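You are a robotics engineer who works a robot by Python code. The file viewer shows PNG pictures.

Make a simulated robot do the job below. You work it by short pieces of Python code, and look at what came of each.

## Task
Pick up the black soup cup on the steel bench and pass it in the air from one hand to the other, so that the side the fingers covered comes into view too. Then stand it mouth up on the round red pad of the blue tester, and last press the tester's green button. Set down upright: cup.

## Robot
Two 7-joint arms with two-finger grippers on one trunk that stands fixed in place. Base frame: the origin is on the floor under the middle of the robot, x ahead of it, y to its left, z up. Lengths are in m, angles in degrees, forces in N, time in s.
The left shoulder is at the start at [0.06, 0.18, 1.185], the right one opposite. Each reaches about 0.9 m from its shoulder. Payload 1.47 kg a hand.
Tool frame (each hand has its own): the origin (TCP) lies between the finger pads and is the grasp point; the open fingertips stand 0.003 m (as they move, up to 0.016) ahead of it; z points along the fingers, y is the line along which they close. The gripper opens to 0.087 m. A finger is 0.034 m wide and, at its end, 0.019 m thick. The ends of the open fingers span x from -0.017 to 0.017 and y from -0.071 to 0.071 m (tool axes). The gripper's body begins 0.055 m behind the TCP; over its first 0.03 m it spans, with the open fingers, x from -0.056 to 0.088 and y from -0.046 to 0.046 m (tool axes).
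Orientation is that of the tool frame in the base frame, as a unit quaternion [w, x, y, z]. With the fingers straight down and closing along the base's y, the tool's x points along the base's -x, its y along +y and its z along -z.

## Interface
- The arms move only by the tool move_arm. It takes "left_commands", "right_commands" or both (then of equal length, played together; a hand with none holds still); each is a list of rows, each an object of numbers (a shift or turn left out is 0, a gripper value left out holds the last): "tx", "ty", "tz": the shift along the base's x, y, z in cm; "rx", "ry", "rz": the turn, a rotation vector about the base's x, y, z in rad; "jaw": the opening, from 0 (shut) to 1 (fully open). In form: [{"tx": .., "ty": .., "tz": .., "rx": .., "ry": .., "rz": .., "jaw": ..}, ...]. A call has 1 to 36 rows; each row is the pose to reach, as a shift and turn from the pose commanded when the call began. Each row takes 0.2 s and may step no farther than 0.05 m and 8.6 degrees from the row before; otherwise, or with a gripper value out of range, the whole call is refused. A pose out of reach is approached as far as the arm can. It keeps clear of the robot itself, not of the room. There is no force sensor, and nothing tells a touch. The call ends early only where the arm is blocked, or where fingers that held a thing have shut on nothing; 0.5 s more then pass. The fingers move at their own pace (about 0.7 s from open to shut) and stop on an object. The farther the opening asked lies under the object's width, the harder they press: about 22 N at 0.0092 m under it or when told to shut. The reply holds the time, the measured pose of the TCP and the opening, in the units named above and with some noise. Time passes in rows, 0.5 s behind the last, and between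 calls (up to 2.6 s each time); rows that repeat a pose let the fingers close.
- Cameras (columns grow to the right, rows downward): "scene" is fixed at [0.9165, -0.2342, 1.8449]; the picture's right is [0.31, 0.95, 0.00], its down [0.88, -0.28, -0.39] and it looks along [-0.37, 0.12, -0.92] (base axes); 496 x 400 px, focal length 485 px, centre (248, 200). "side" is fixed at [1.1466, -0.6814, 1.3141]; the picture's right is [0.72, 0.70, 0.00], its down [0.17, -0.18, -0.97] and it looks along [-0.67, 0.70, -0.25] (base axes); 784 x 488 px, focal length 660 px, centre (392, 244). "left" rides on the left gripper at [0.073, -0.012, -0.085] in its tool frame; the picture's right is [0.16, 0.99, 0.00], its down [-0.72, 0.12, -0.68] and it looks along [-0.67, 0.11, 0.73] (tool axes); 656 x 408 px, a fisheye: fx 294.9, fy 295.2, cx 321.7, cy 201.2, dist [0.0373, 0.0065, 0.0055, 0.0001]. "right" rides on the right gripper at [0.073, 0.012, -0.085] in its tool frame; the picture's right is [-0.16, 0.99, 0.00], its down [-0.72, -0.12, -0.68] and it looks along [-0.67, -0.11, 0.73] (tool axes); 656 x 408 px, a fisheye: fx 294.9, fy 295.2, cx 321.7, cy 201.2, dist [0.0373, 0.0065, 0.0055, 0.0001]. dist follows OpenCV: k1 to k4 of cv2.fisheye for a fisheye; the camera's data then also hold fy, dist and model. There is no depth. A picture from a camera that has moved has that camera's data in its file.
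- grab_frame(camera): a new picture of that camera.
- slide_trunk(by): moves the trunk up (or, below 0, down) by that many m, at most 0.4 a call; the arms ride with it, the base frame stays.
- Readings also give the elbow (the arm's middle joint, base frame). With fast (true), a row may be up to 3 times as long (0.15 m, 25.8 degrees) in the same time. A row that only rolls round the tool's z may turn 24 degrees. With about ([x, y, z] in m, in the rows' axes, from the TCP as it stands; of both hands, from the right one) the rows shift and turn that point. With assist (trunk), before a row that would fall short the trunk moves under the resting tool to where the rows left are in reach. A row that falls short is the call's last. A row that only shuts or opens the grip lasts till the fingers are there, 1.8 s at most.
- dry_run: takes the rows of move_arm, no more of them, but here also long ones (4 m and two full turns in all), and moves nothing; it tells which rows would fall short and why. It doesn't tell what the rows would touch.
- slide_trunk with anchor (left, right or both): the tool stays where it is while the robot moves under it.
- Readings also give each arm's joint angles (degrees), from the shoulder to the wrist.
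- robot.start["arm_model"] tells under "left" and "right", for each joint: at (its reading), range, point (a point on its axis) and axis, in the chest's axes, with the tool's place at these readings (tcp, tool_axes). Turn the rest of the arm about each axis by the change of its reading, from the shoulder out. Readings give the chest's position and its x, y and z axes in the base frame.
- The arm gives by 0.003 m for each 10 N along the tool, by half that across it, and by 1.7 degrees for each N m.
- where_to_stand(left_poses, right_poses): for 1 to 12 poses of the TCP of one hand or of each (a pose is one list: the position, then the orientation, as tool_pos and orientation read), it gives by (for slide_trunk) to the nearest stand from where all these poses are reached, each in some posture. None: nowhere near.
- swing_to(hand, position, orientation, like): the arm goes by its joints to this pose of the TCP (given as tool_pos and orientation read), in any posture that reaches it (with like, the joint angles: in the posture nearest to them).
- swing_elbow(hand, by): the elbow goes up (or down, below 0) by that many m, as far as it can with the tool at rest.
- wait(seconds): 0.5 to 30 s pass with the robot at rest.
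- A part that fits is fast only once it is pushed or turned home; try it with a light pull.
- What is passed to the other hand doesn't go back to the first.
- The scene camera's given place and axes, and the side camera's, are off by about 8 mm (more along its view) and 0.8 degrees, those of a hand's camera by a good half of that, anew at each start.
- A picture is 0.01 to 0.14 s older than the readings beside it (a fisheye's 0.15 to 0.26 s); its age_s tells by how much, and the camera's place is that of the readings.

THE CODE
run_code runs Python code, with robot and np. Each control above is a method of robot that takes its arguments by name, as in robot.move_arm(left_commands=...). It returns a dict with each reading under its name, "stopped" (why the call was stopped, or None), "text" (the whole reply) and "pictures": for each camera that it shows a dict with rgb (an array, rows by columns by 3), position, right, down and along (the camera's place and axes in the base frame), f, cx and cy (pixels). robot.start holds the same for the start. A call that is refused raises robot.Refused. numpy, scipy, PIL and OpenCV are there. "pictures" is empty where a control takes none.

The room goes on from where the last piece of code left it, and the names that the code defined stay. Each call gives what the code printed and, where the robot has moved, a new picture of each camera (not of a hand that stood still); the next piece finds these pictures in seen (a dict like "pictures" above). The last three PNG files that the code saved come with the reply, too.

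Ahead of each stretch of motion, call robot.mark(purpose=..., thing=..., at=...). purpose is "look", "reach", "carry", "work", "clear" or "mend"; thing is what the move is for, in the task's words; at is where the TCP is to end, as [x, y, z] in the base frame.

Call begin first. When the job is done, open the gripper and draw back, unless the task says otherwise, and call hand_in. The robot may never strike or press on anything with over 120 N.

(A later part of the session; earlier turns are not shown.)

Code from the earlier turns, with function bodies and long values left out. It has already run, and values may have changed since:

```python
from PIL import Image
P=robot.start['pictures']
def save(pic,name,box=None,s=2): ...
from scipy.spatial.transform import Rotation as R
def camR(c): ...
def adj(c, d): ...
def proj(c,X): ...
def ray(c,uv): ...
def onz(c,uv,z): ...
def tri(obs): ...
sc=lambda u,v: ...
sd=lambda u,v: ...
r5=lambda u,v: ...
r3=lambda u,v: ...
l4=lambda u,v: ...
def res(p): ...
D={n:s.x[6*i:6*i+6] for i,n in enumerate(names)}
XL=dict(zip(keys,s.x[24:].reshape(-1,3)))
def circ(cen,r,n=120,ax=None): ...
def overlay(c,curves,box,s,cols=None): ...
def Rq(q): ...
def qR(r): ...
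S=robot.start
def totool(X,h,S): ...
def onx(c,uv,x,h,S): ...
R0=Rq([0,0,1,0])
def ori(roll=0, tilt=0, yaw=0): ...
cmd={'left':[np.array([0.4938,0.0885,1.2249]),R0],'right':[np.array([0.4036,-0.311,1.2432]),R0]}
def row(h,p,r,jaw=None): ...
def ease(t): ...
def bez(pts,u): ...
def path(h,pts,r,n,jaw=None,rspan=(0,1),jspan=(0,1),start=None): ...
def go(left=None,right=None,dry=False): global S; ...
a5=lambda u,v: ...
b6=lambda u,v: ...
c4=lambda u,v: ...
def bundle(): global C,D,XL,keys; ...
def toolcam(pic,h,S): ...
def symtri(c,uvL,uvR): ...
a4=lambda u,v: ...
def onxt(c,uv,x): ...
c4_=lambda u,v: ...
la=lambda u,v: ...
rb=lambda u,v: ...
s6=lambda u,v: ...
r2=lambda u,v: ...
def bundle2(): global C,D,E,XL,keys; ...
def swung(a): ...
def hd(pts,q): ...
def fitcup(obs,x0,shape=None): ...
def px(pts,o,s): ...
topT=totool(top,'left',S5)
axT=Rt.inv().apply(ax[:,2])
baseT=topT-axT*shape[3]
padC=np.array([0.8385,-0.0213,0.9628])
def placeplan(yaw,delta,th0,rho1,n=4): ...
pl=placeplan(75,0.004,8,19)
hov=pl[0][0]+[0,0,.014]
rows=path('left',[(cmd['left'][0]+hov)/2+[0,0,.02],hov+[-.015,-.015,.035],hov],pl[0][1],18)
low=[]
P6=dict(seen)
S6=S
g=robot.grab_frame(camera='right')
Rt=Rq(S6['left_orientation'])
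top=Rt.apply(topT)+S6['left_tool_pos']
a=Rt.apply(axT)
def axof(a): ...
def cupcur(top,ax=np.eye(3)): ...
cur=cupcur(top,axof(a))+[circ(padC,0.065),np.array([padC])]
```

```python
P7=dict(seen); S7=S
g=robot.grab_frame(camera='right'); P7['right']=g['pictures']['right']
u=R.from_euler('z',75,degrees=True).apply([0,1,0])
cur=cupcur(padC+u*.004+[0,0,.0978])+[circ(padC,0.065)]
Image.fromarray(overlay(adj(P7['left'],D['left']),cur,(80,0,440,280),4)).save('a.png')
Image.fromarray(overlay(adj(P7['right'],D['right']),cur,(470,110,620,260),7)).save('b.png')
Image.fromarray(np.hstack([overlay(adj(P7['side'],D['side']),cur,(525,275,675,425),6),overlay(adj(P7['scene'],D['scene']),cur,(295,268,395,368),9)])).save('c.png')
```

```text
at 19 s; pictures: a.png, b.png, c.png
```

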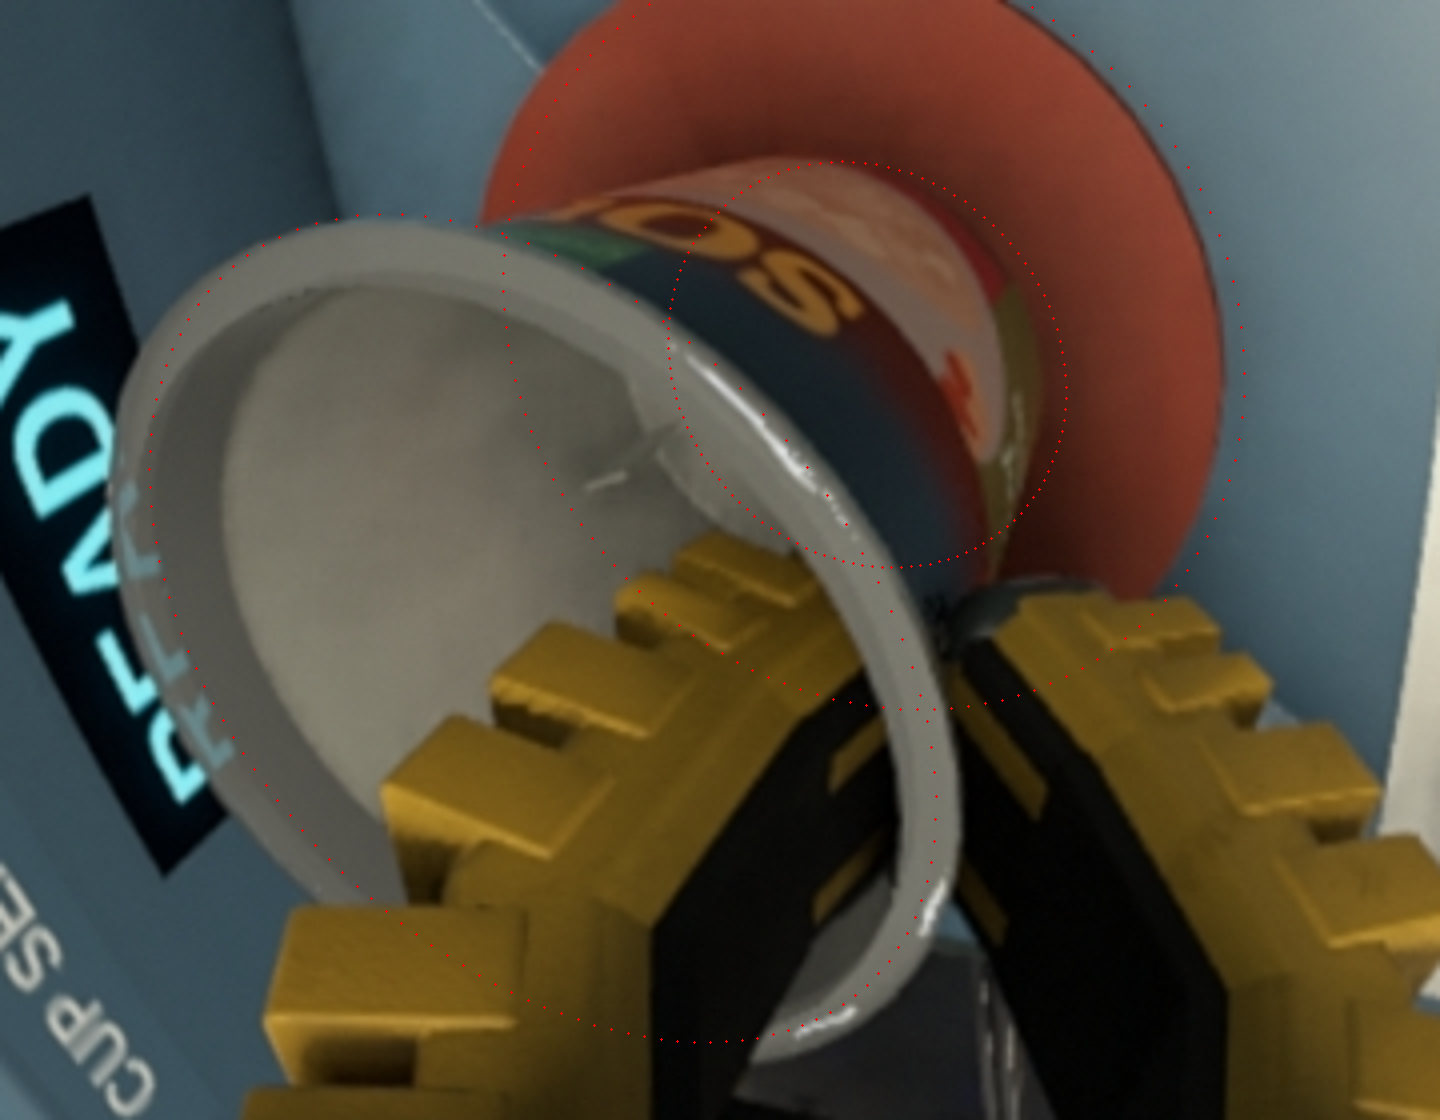

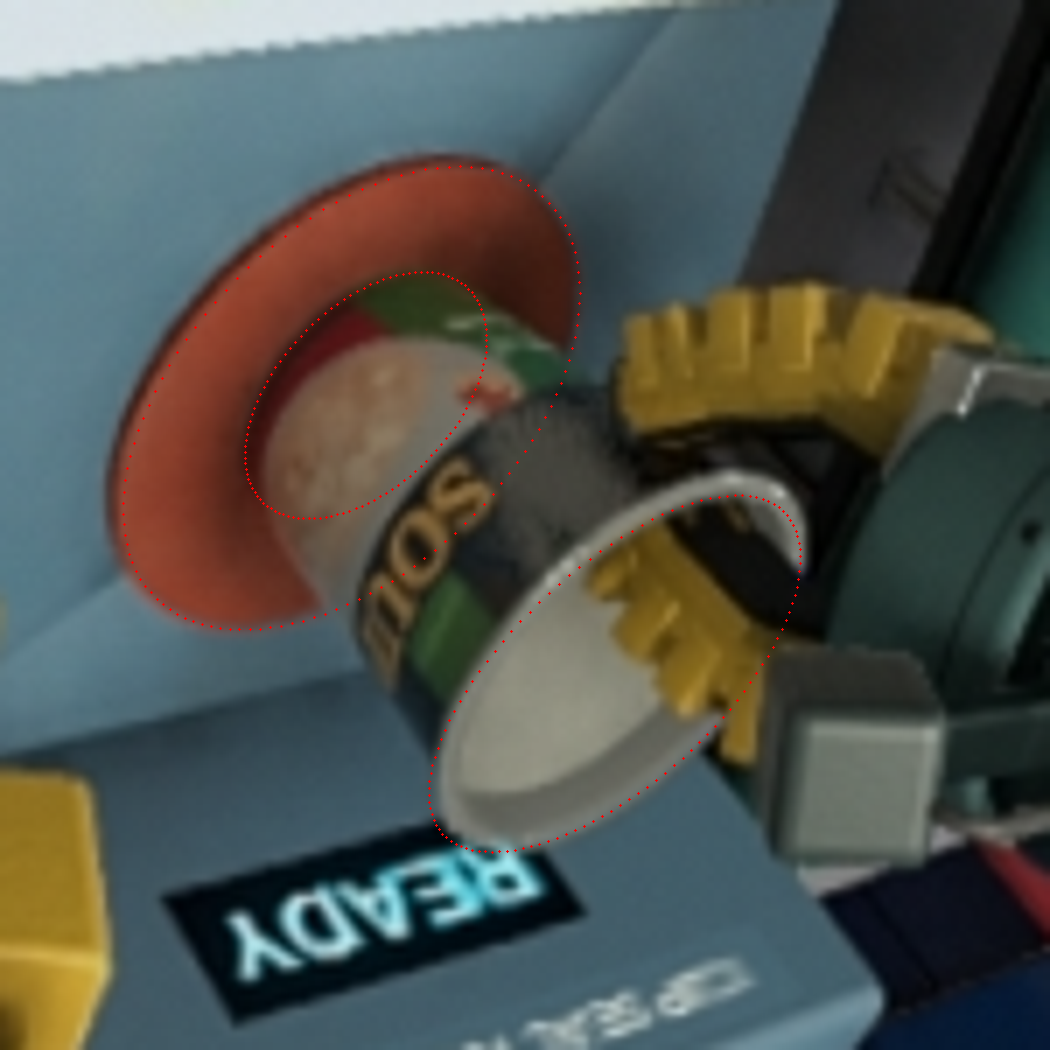

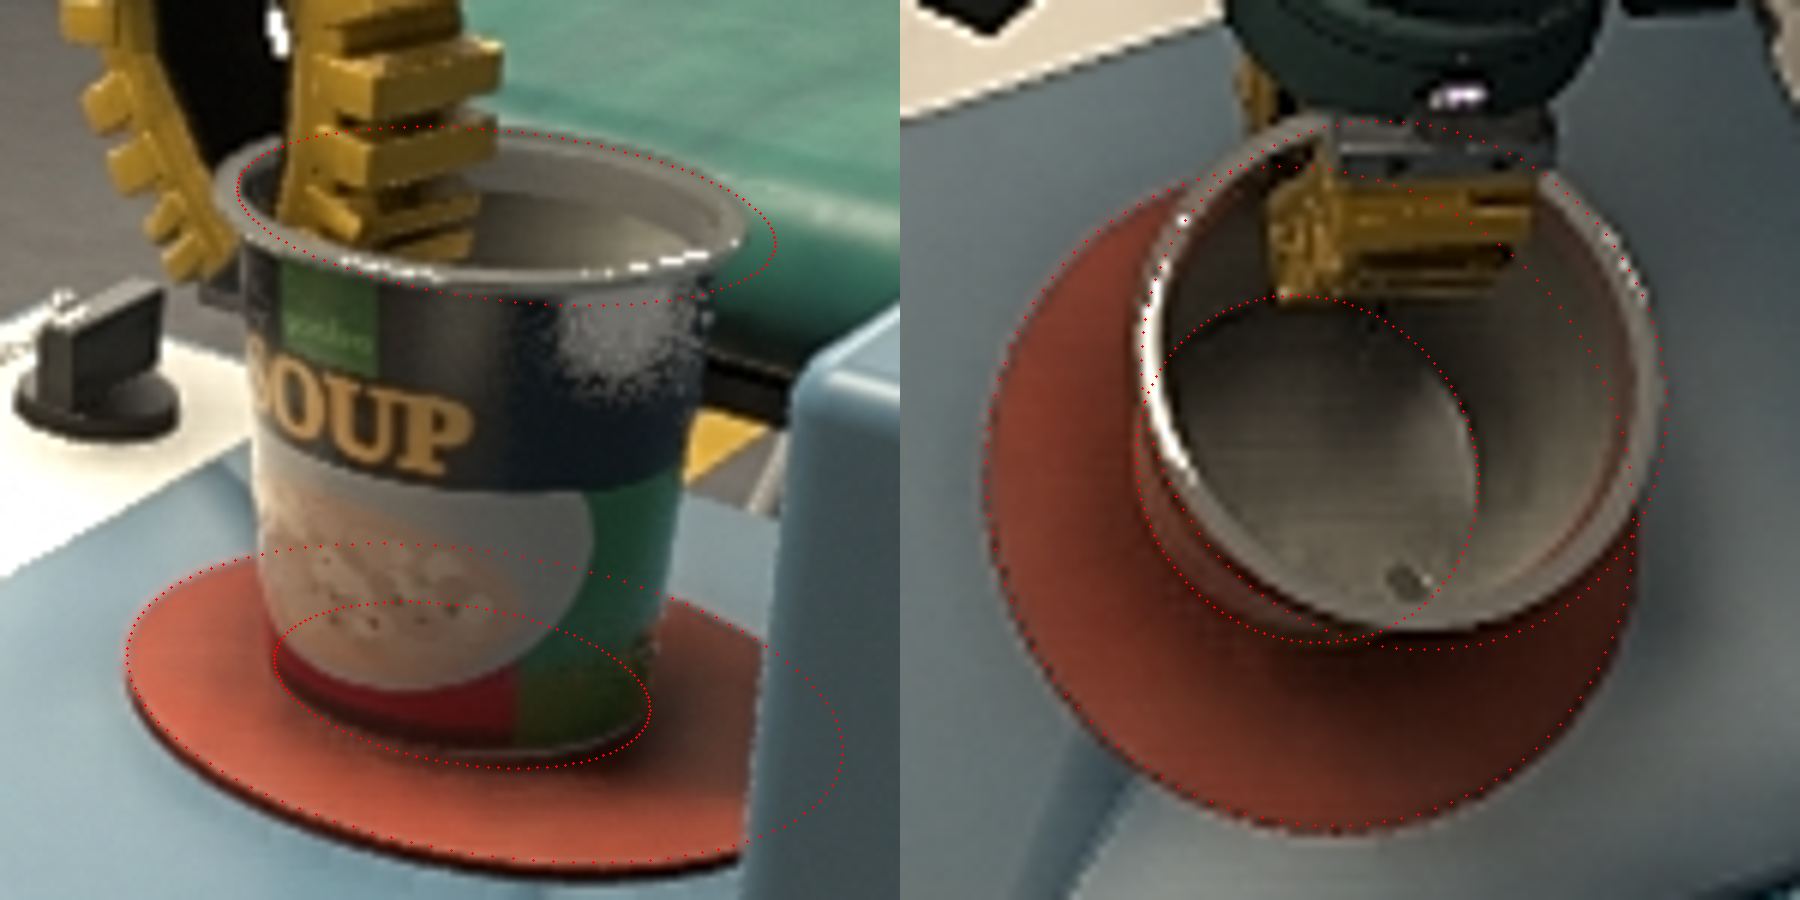

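```python
p0,r0=cmd['left']; p0=p0.copy(); z0=r0.apply([0,0,1]); wL=np.array([0.67,0.12,1.16])
robot.mark(purpose='clear',thing='black soup cup',at=[float(x) for x in wL])
rows=[(p0,r0,0.36)]+path('left',[p0-z0*.06-u*.004,p0-z0*.12,wL],r0,11)
print([(p-p0).round(3) for p,_,_ in rows[:6]])
go(left=rows)
```

```text
[array([0., 0., 0.]), array([-0.001,  0.   ,  0.005]), array([-0.005,  0.001,  0.018]), array([-0.012,  0.004,  0.039]), array([-0.024,  0.012,  0.063]), array([-0.042,  0.028,  0.085])]
None
t: 22.0
left_tool_pos: [0.6704, 0.1194, 1.1584]
left_orientation: [0.099, -0.599, 0.783, -0.131]
left_grip_width: 0.0332
left_joint angles: [-24.0, 38.6, -22.0, 83.2, -4.5, 43.9, 83.0]
left_elbow: [0.2971, 0.1854, 1.4605]
right_tool_pos: [0.6297, -0.3303, 1.173]
right_orientation: [0.001, 0.0, 0.999, 0.053]
right_grip_width: 0.0264
right_joint angles: [7.4, 35.8, -4.1, 68.4, -11.9, 73.5, -7.5]
right_elbow: [0.3028, -0.3018, 1.4299]
left joints allow a turn about the tool's z of: [290.0, -130.0]
trunk travel left (down, up): [-0.184, 0.046]
chest position: [0.0305, -0.0006, 1.1837]
chest axes: [[1.0, 0.0, -0.0001], [0.0, 1.0, 0.0001], [0.0001, -0.0001, 1.0]]
at 22 s; pictures: scene, left, side
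```

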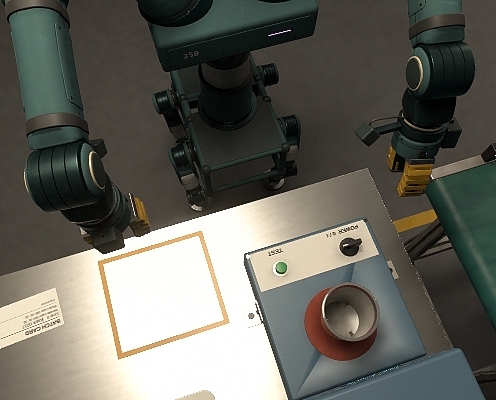

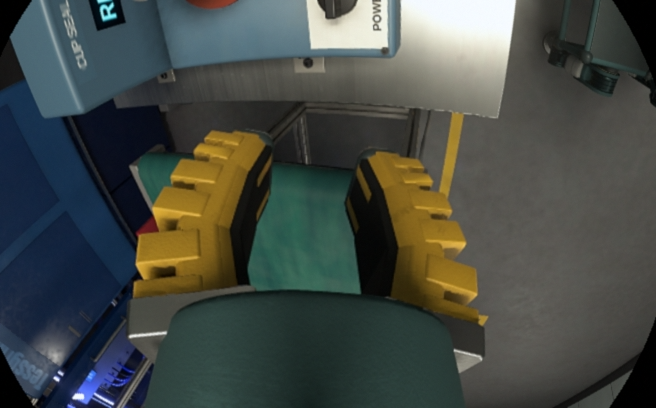

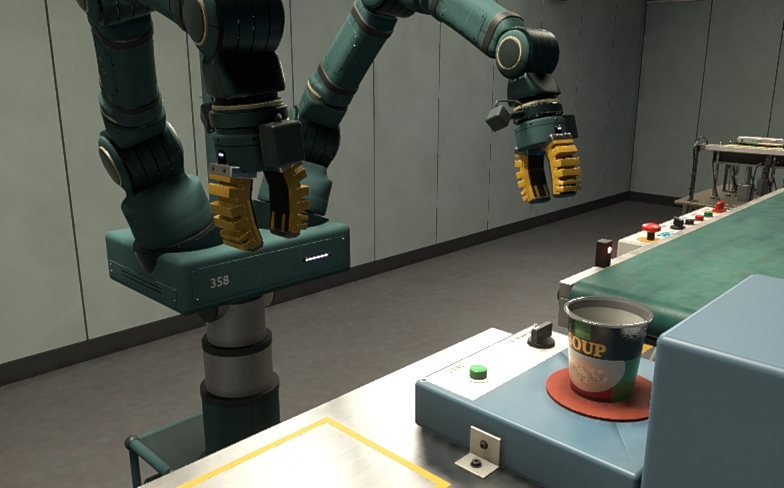

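```python
P8=dict(seen)
B=XL['button'].copy(); preB=B+[0,0,.034]
robot.mark(purpose='reach',thing="tester's green button",at=[float(x) for x in preB])
go(right=path('right',[preB+[-.005,-.02,.11],preB],R0,12,jaw=0.0,jspan=(0.0,0.3)))
print(preB)
```

```text
None
t: 24.9
left_tool_pos: [0.6701, 0.1195, 1.1584]
left_orientation: [0.1, -0.6, 0.783, -0.131]
left_grip_width: 0.0332
left_joint angles: [-24.0, 38.6, -22.0, 83.2, -4.5, 43.9, 83.0]
left_elbow: [0.2973, 0.1846, 1.4633]
right_tool_pos: [0.7113, -0.0926, 1.005]
right_orientation: [-0.002, 0.0, 1.0, -0.001]
right_grip_width: 0.0001
right_joint angles: [-10.4, 65.8, -6.1, 54.1, -16.1, 64.2, 15.3]
right_elbow: [0.4015, -0.1635, 1.3128]
right joints allow a turn about the tool's z of: [180.0, -200.0]
trunk travel left (down, up): [-0.184, 0.046]
chest position: [0.0304, -0.0005, 1.1837]
chest axes: [[1.0, 0.0, 0.0], [0.0, 1.0, 0.0], [0.0, 0.0, 1.0]]
[ 0.71174408 -0.09125332  1.00515354]
at 25 s; pictures: scene, right, side
```

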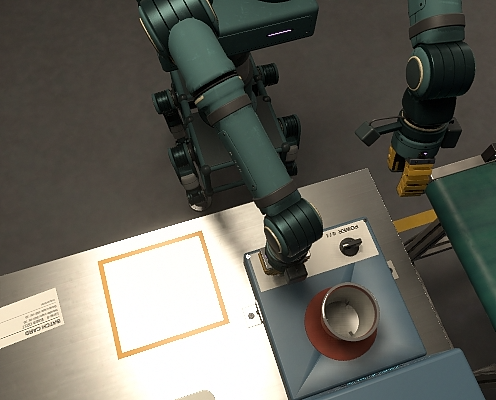

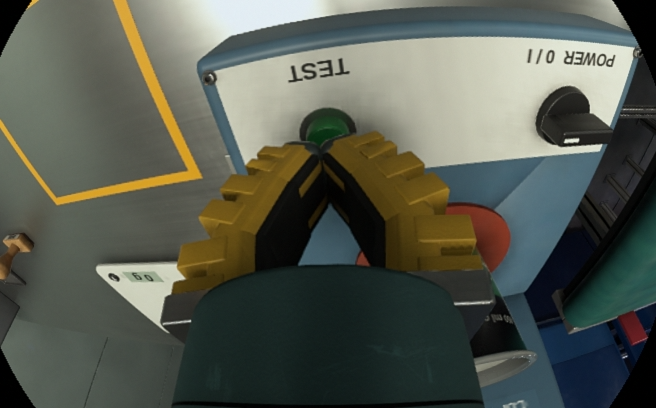

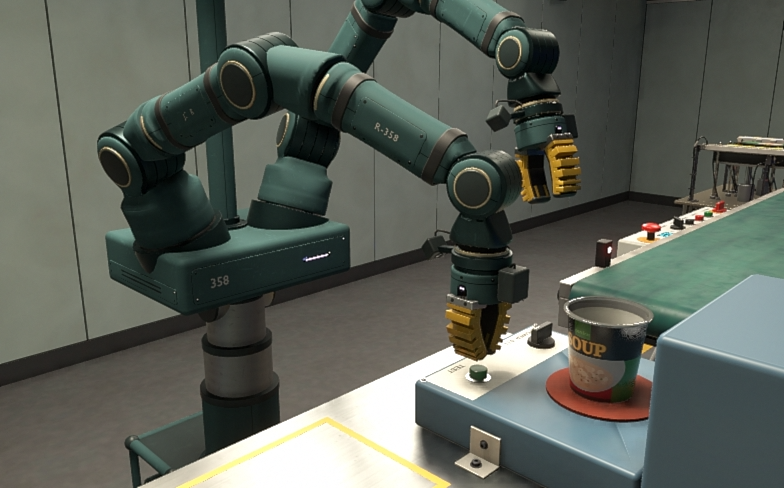

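```python
P9=dict(seen); S9=S
Rt=Rq(S9['right_orientation']); tp=np.array(S9['right_tool_pos'])
tipl=np.array([Rt.apply([x,y,.016])+tp for x in(-.012,0,.012) for y in np.linspace(-.02,.02,9)])
cur=[circ(B,.0105,40),tipl]; cols=[(255,0,0),(0,255,255)]
Image.fromarray(overlay(adj(P9['right'],D['right']),cur,(200,50,500,280),5,cols)).save('a.png')
Image.fromarray(overlay(adj(P9['side'],D['side']),cur,(425,290,545,400),9,cols)).save('b.png')
```

```text
at 25 s; pictures: a.png, b.png
```

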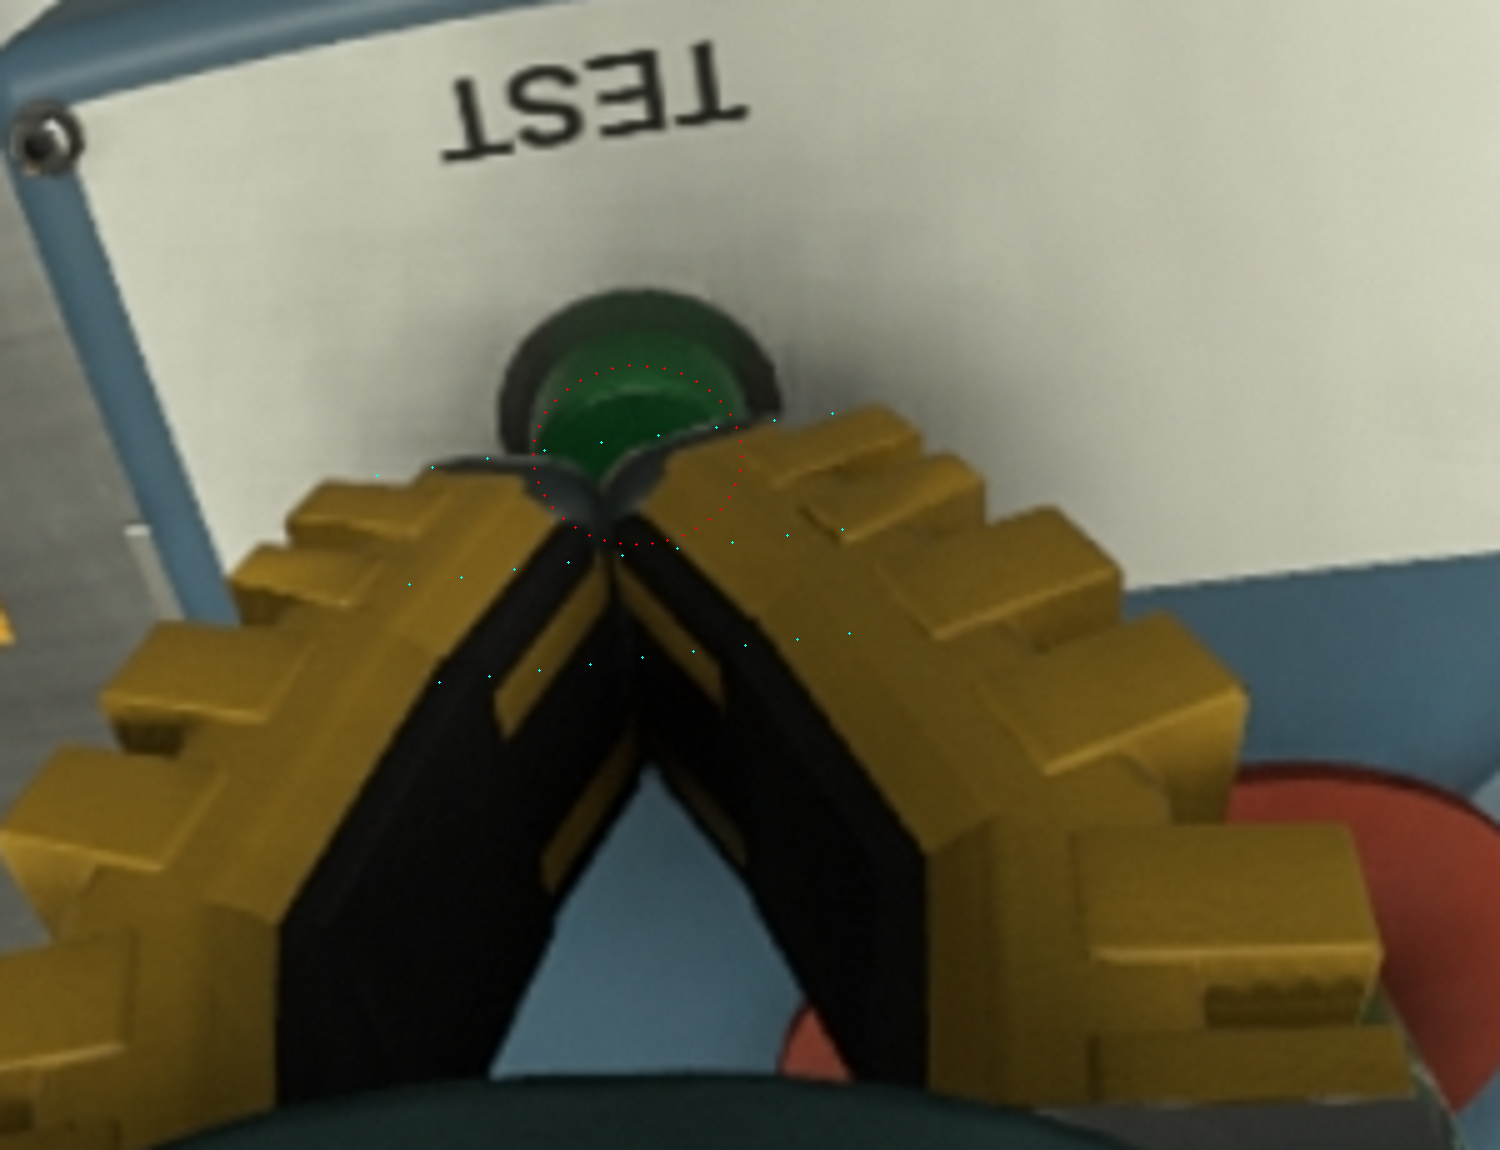

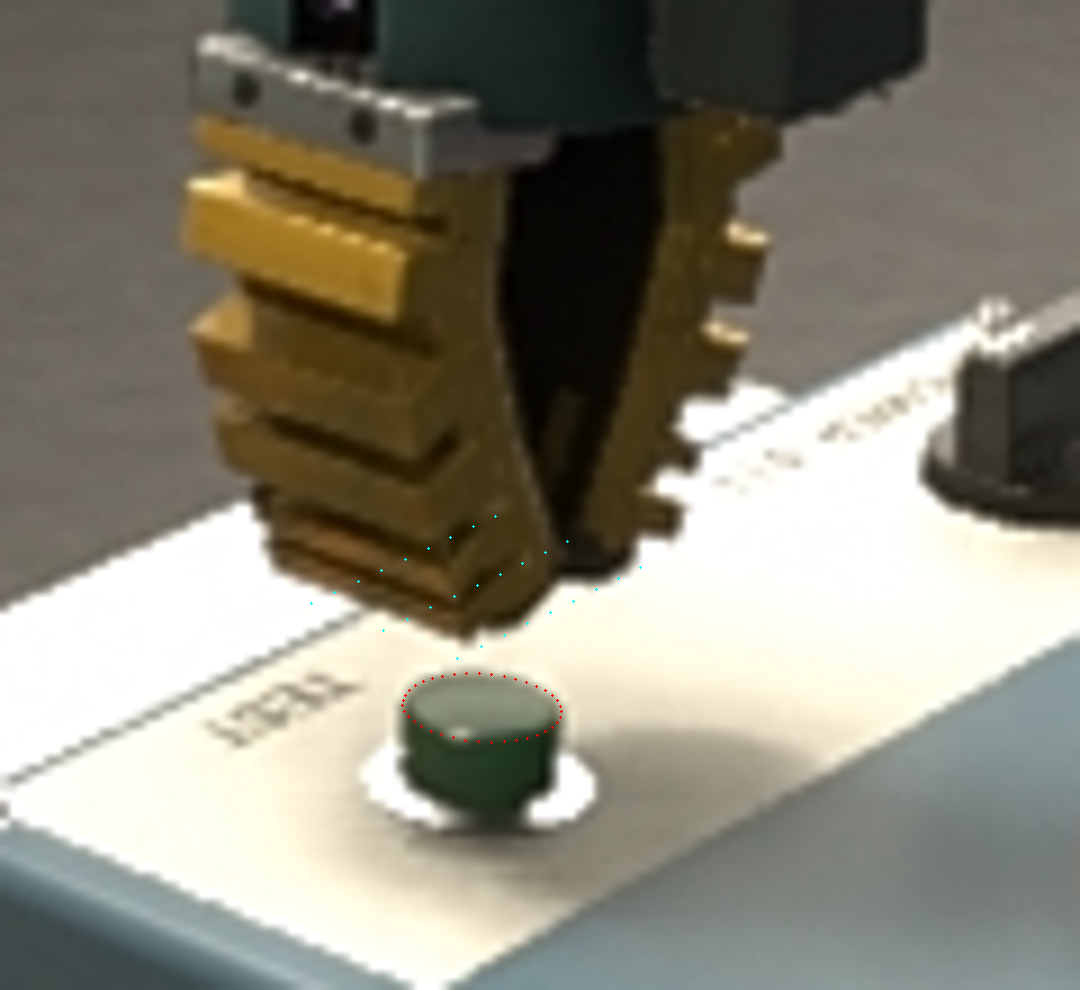

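```python
PB=np.array([B[0]+.0005,B[1]+.0005,0.977])
robot.mark(purpose='work',thing="tester's green button",at=[float(x) for x in PB])
go(right=path('right',[PB],R0,5))
P10=dict(S['pictures']); g=robot.grab_frame(camera='left'); save(g['pictures']['left'],'a.png',(0,0,250,130),s=5)
g=robot.grab_frame(camera='side')
Image.fromarray(overlay(adj(g['pictures']['side'],D['side']),[circ(B,.0105,40)],(425,290,545,400),9)).save('b.png')
```

```text
None
t: 26.2
left_tool_pos: [0.6699, 0.1195, 1.1605]
left_orientation: [0.1, -0.6, 0.783, -0.131]
left_grip_width: 0.0332
left_joint angles: [-24.0, 38.6, -22.0, 83.2, -4.5, 43.8, 83.0]
left_elbow: [0.2973, 0.1846, 1.4633]
right_tool_pos: [0.7114, -0.0901, 0.9818]
right_orientation: [0.001, 0.0, 1.0, 0.0]
right_grip_width: 0.0001
right_joint angles: [-9.7, 68.0, -6.2, 53.6, -16.1, 62.0, 15.3]
right_elbow: [0.407, -0.1631, 1.2959]
right joints allow a turn about the tool's z of: [180.0, -200.0]
trunk travel left (down, up): [-0.184, 0.046]
chest position: [0.0287, 0.0007, 1.1857]
chest axes: [[1.0, 0.0, 0.0009], [0.0, 1.0, 0.0], [-0.0009, 0.0, 1.0]]
at 26 s; pictures: scene, right, side, a.png, b.png
```

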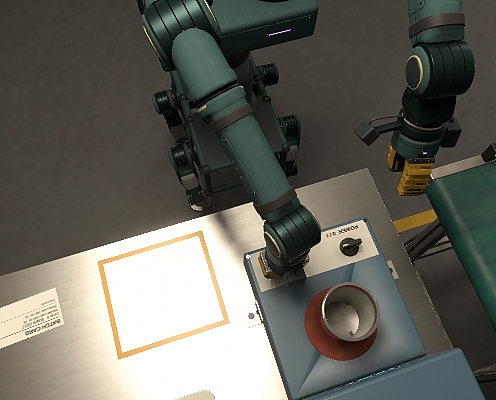

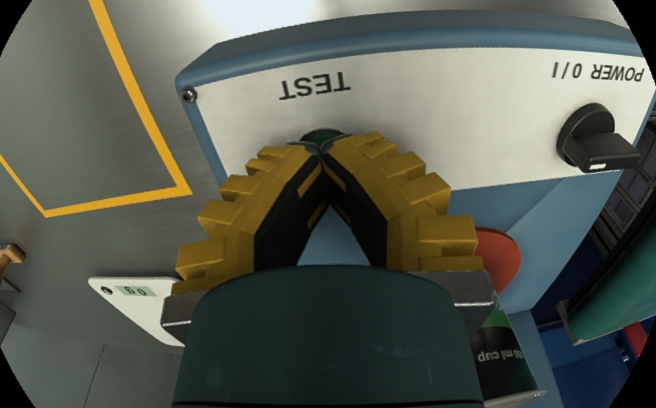

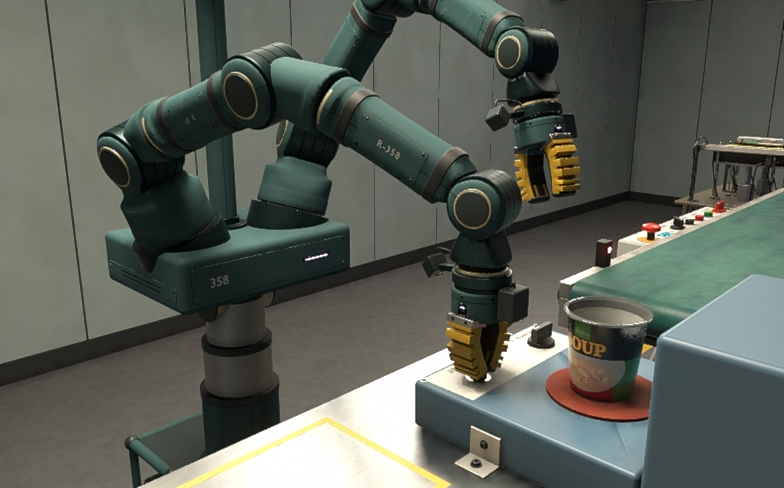

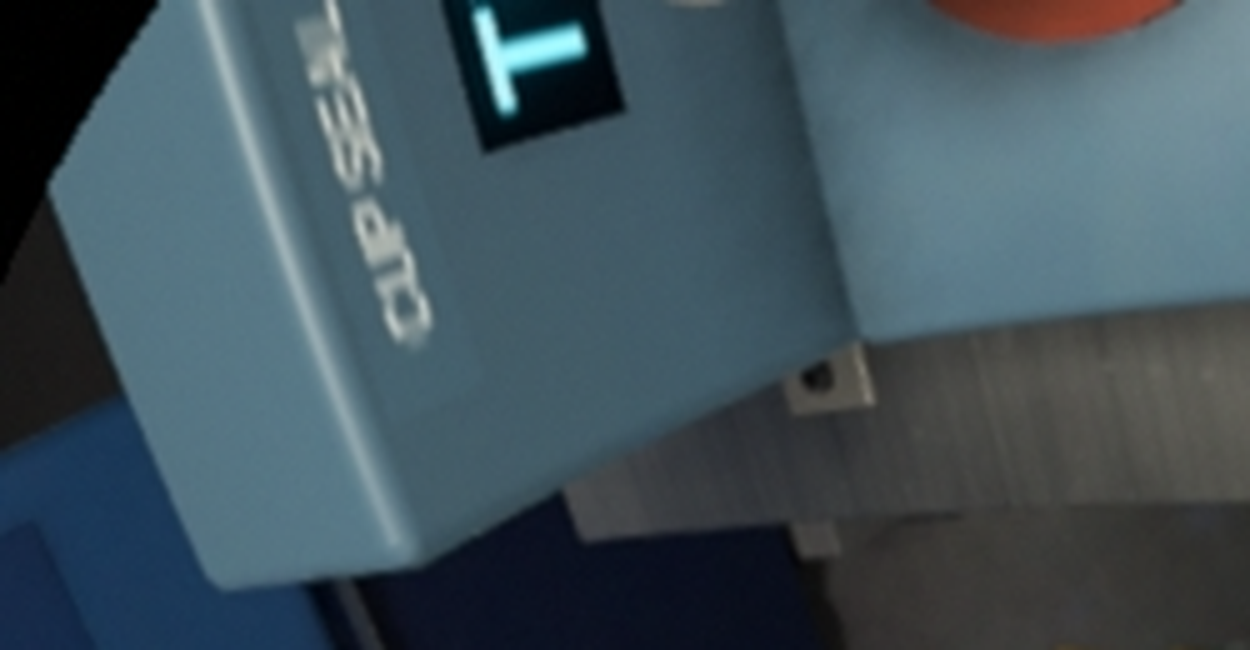

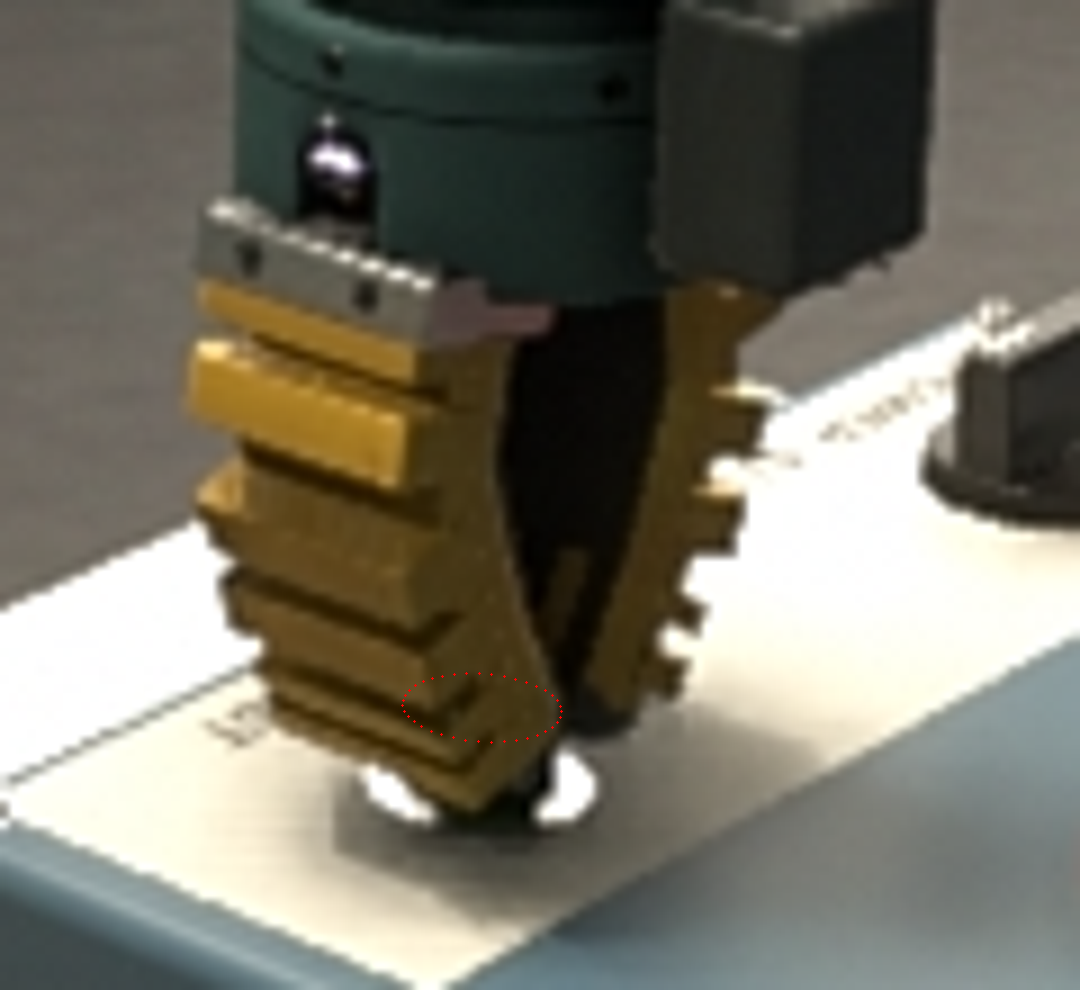

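```python
wR=np.array([0.62,-0.27,1.13])
robot.mark(purpose='clear',thing="tester's green button",at=[float(x) for x in wR])
go(right=path('right',[PB+[0,0,.06],PB+[0,0,.13],wR],R0,11,jaw=1.0,jspan=(0.35,0.9)))
```

```text
None
t: 28.8
left_tool_pos: [0.6699, 0.1187, 1.1595]
left_orientation: [0.1, -0.601, 0.782, -0.131]
left_grip_width: 0.0332
left_joint angles: [-24.0, 38.6, -22.0, 83.2, -4.5, 43.9, 83.0]
left_elbow: [0.2975, 0.1853, 1.4609]
right_tool_pos: [0.6187, -0.2712, 1.1306]
right_orientation: [0.0, 0.0, 1.0, 0.0]
right_grip_width: 0.0871
right_joint angles: [-1.5, 35.8, -8.3, 80.3, -17.0, 63.3, 2.4]
right_elbow: [0.302, -0.2739, 1.4429]
right joints allow a turn about the tool's z of: [220.0, -190.0]
trunk travel left (down, up): [-0.184, 0.046]
chest position: [0.0298, -0.0008, 1.1848]
chest axes: [[1.0, 0.0, 0.0], [0.0, 1.0, 0.0], [0.0, 0.0, 1.0]]
at 29 s; pictures: scene, right, side
```

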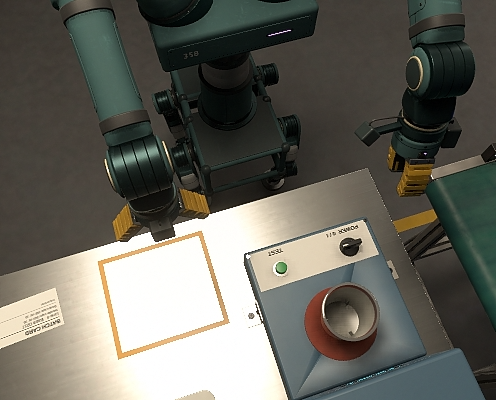

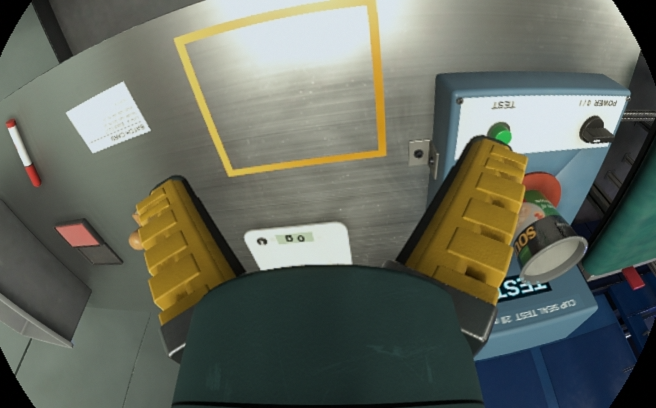

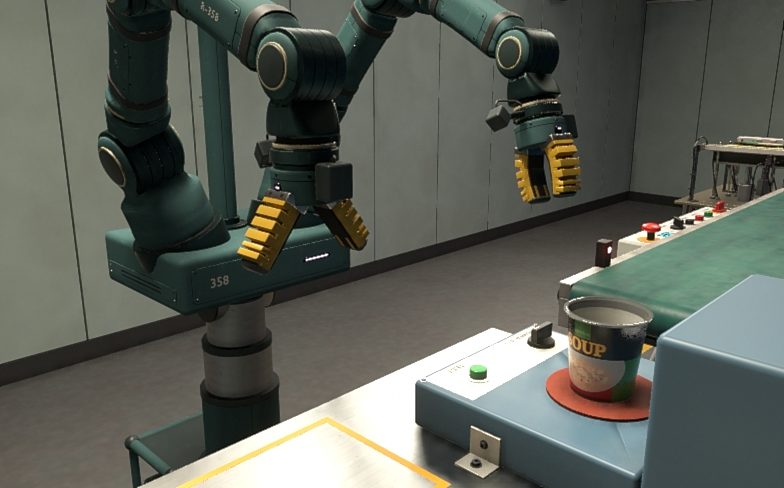

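```python
PE=dict(seen)
Image.fromarray(PE['right']['rgb']).crop((400,80,656,380)).rotate(180).resize((1024,1200),Image.LANCZOS).save('a.png')
g=robot.grab_frame(camera='left'); save(g['pictures']['left'],'b.png',(0,0,400,130),s=3)
cur=cupcur(padC+[0,0,.0978])+[circ(padC,0.065)]
Image.fromarray(np.vstack([np.hstack([overlay(adj(Q['side'],D['side']),cur,(515,275,675,425),5),overlay(adj(Q['scene'],D['scene']),cur,(255,220,405,370),5)]) for Q in (P,PE)])).save('c.png')
```

```text
at 29 s; pictures: a.png, b.png, c.png
```

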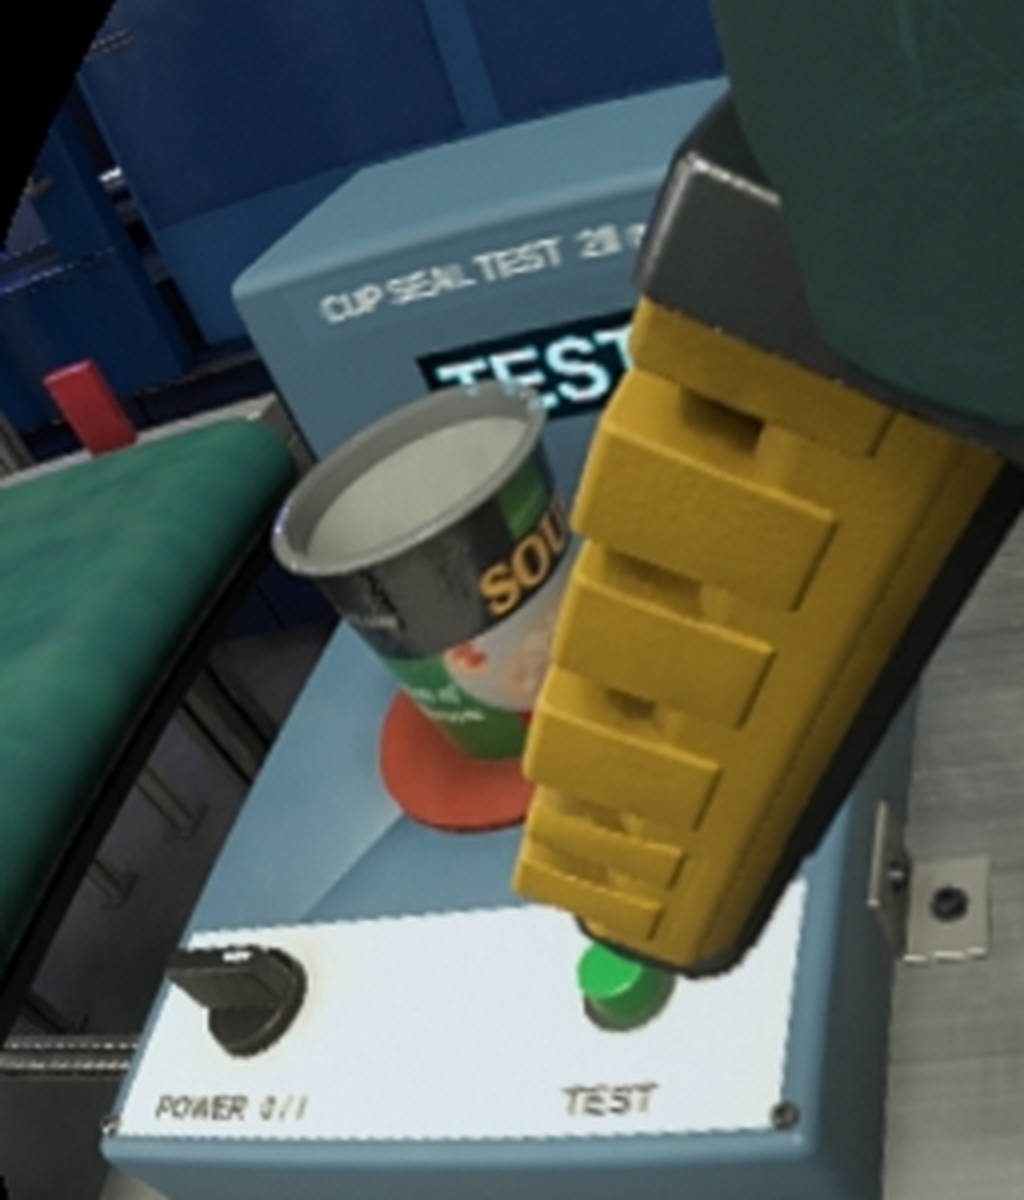

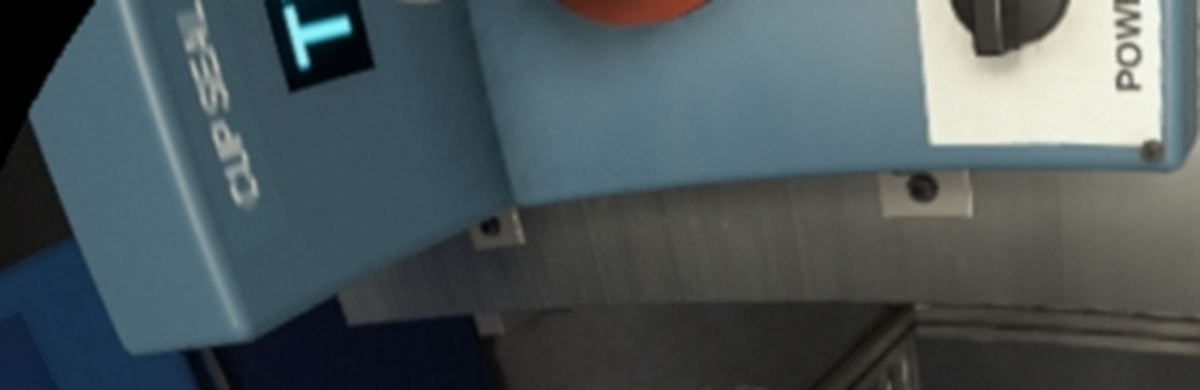

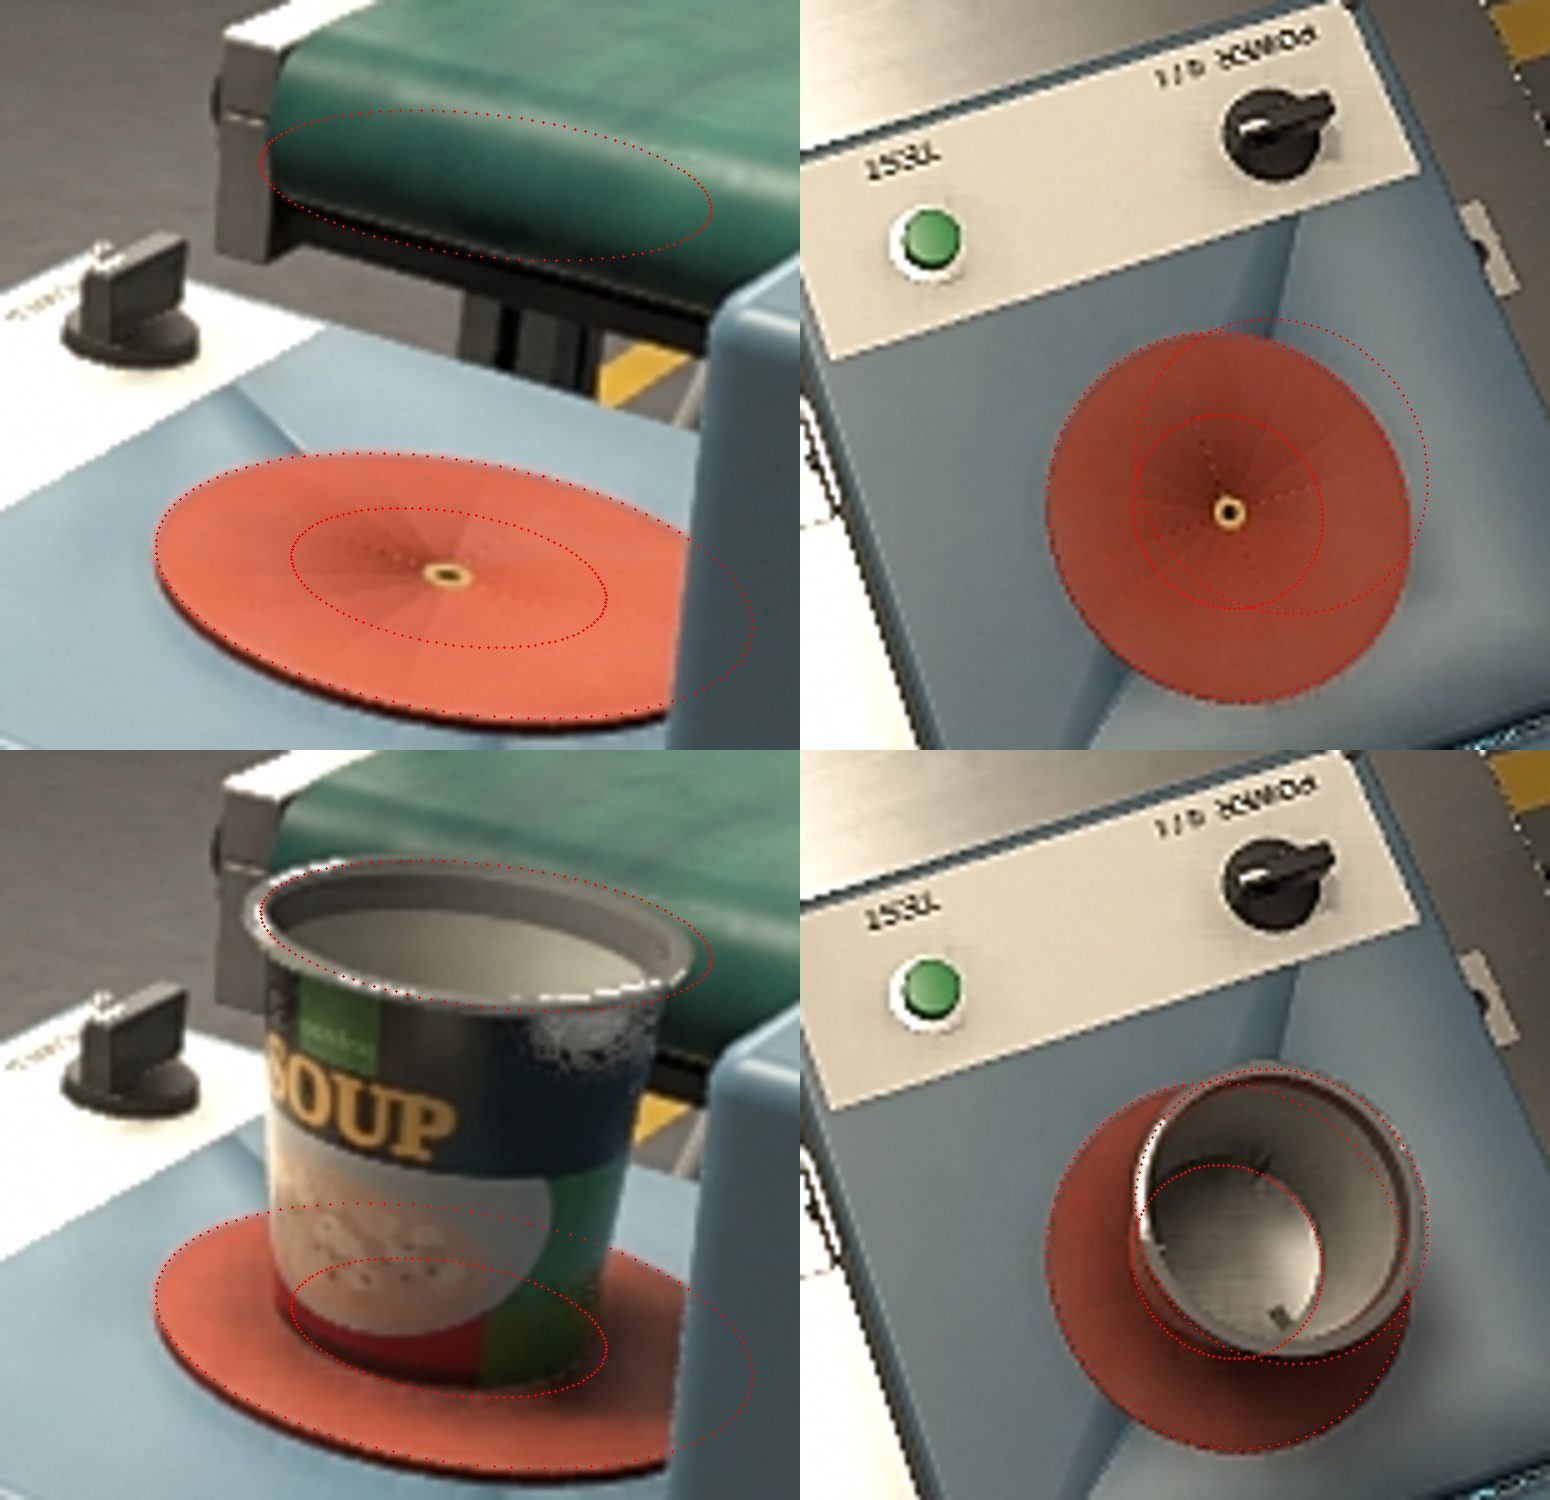

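Request:
hand_in()

```text
Handed in.
```

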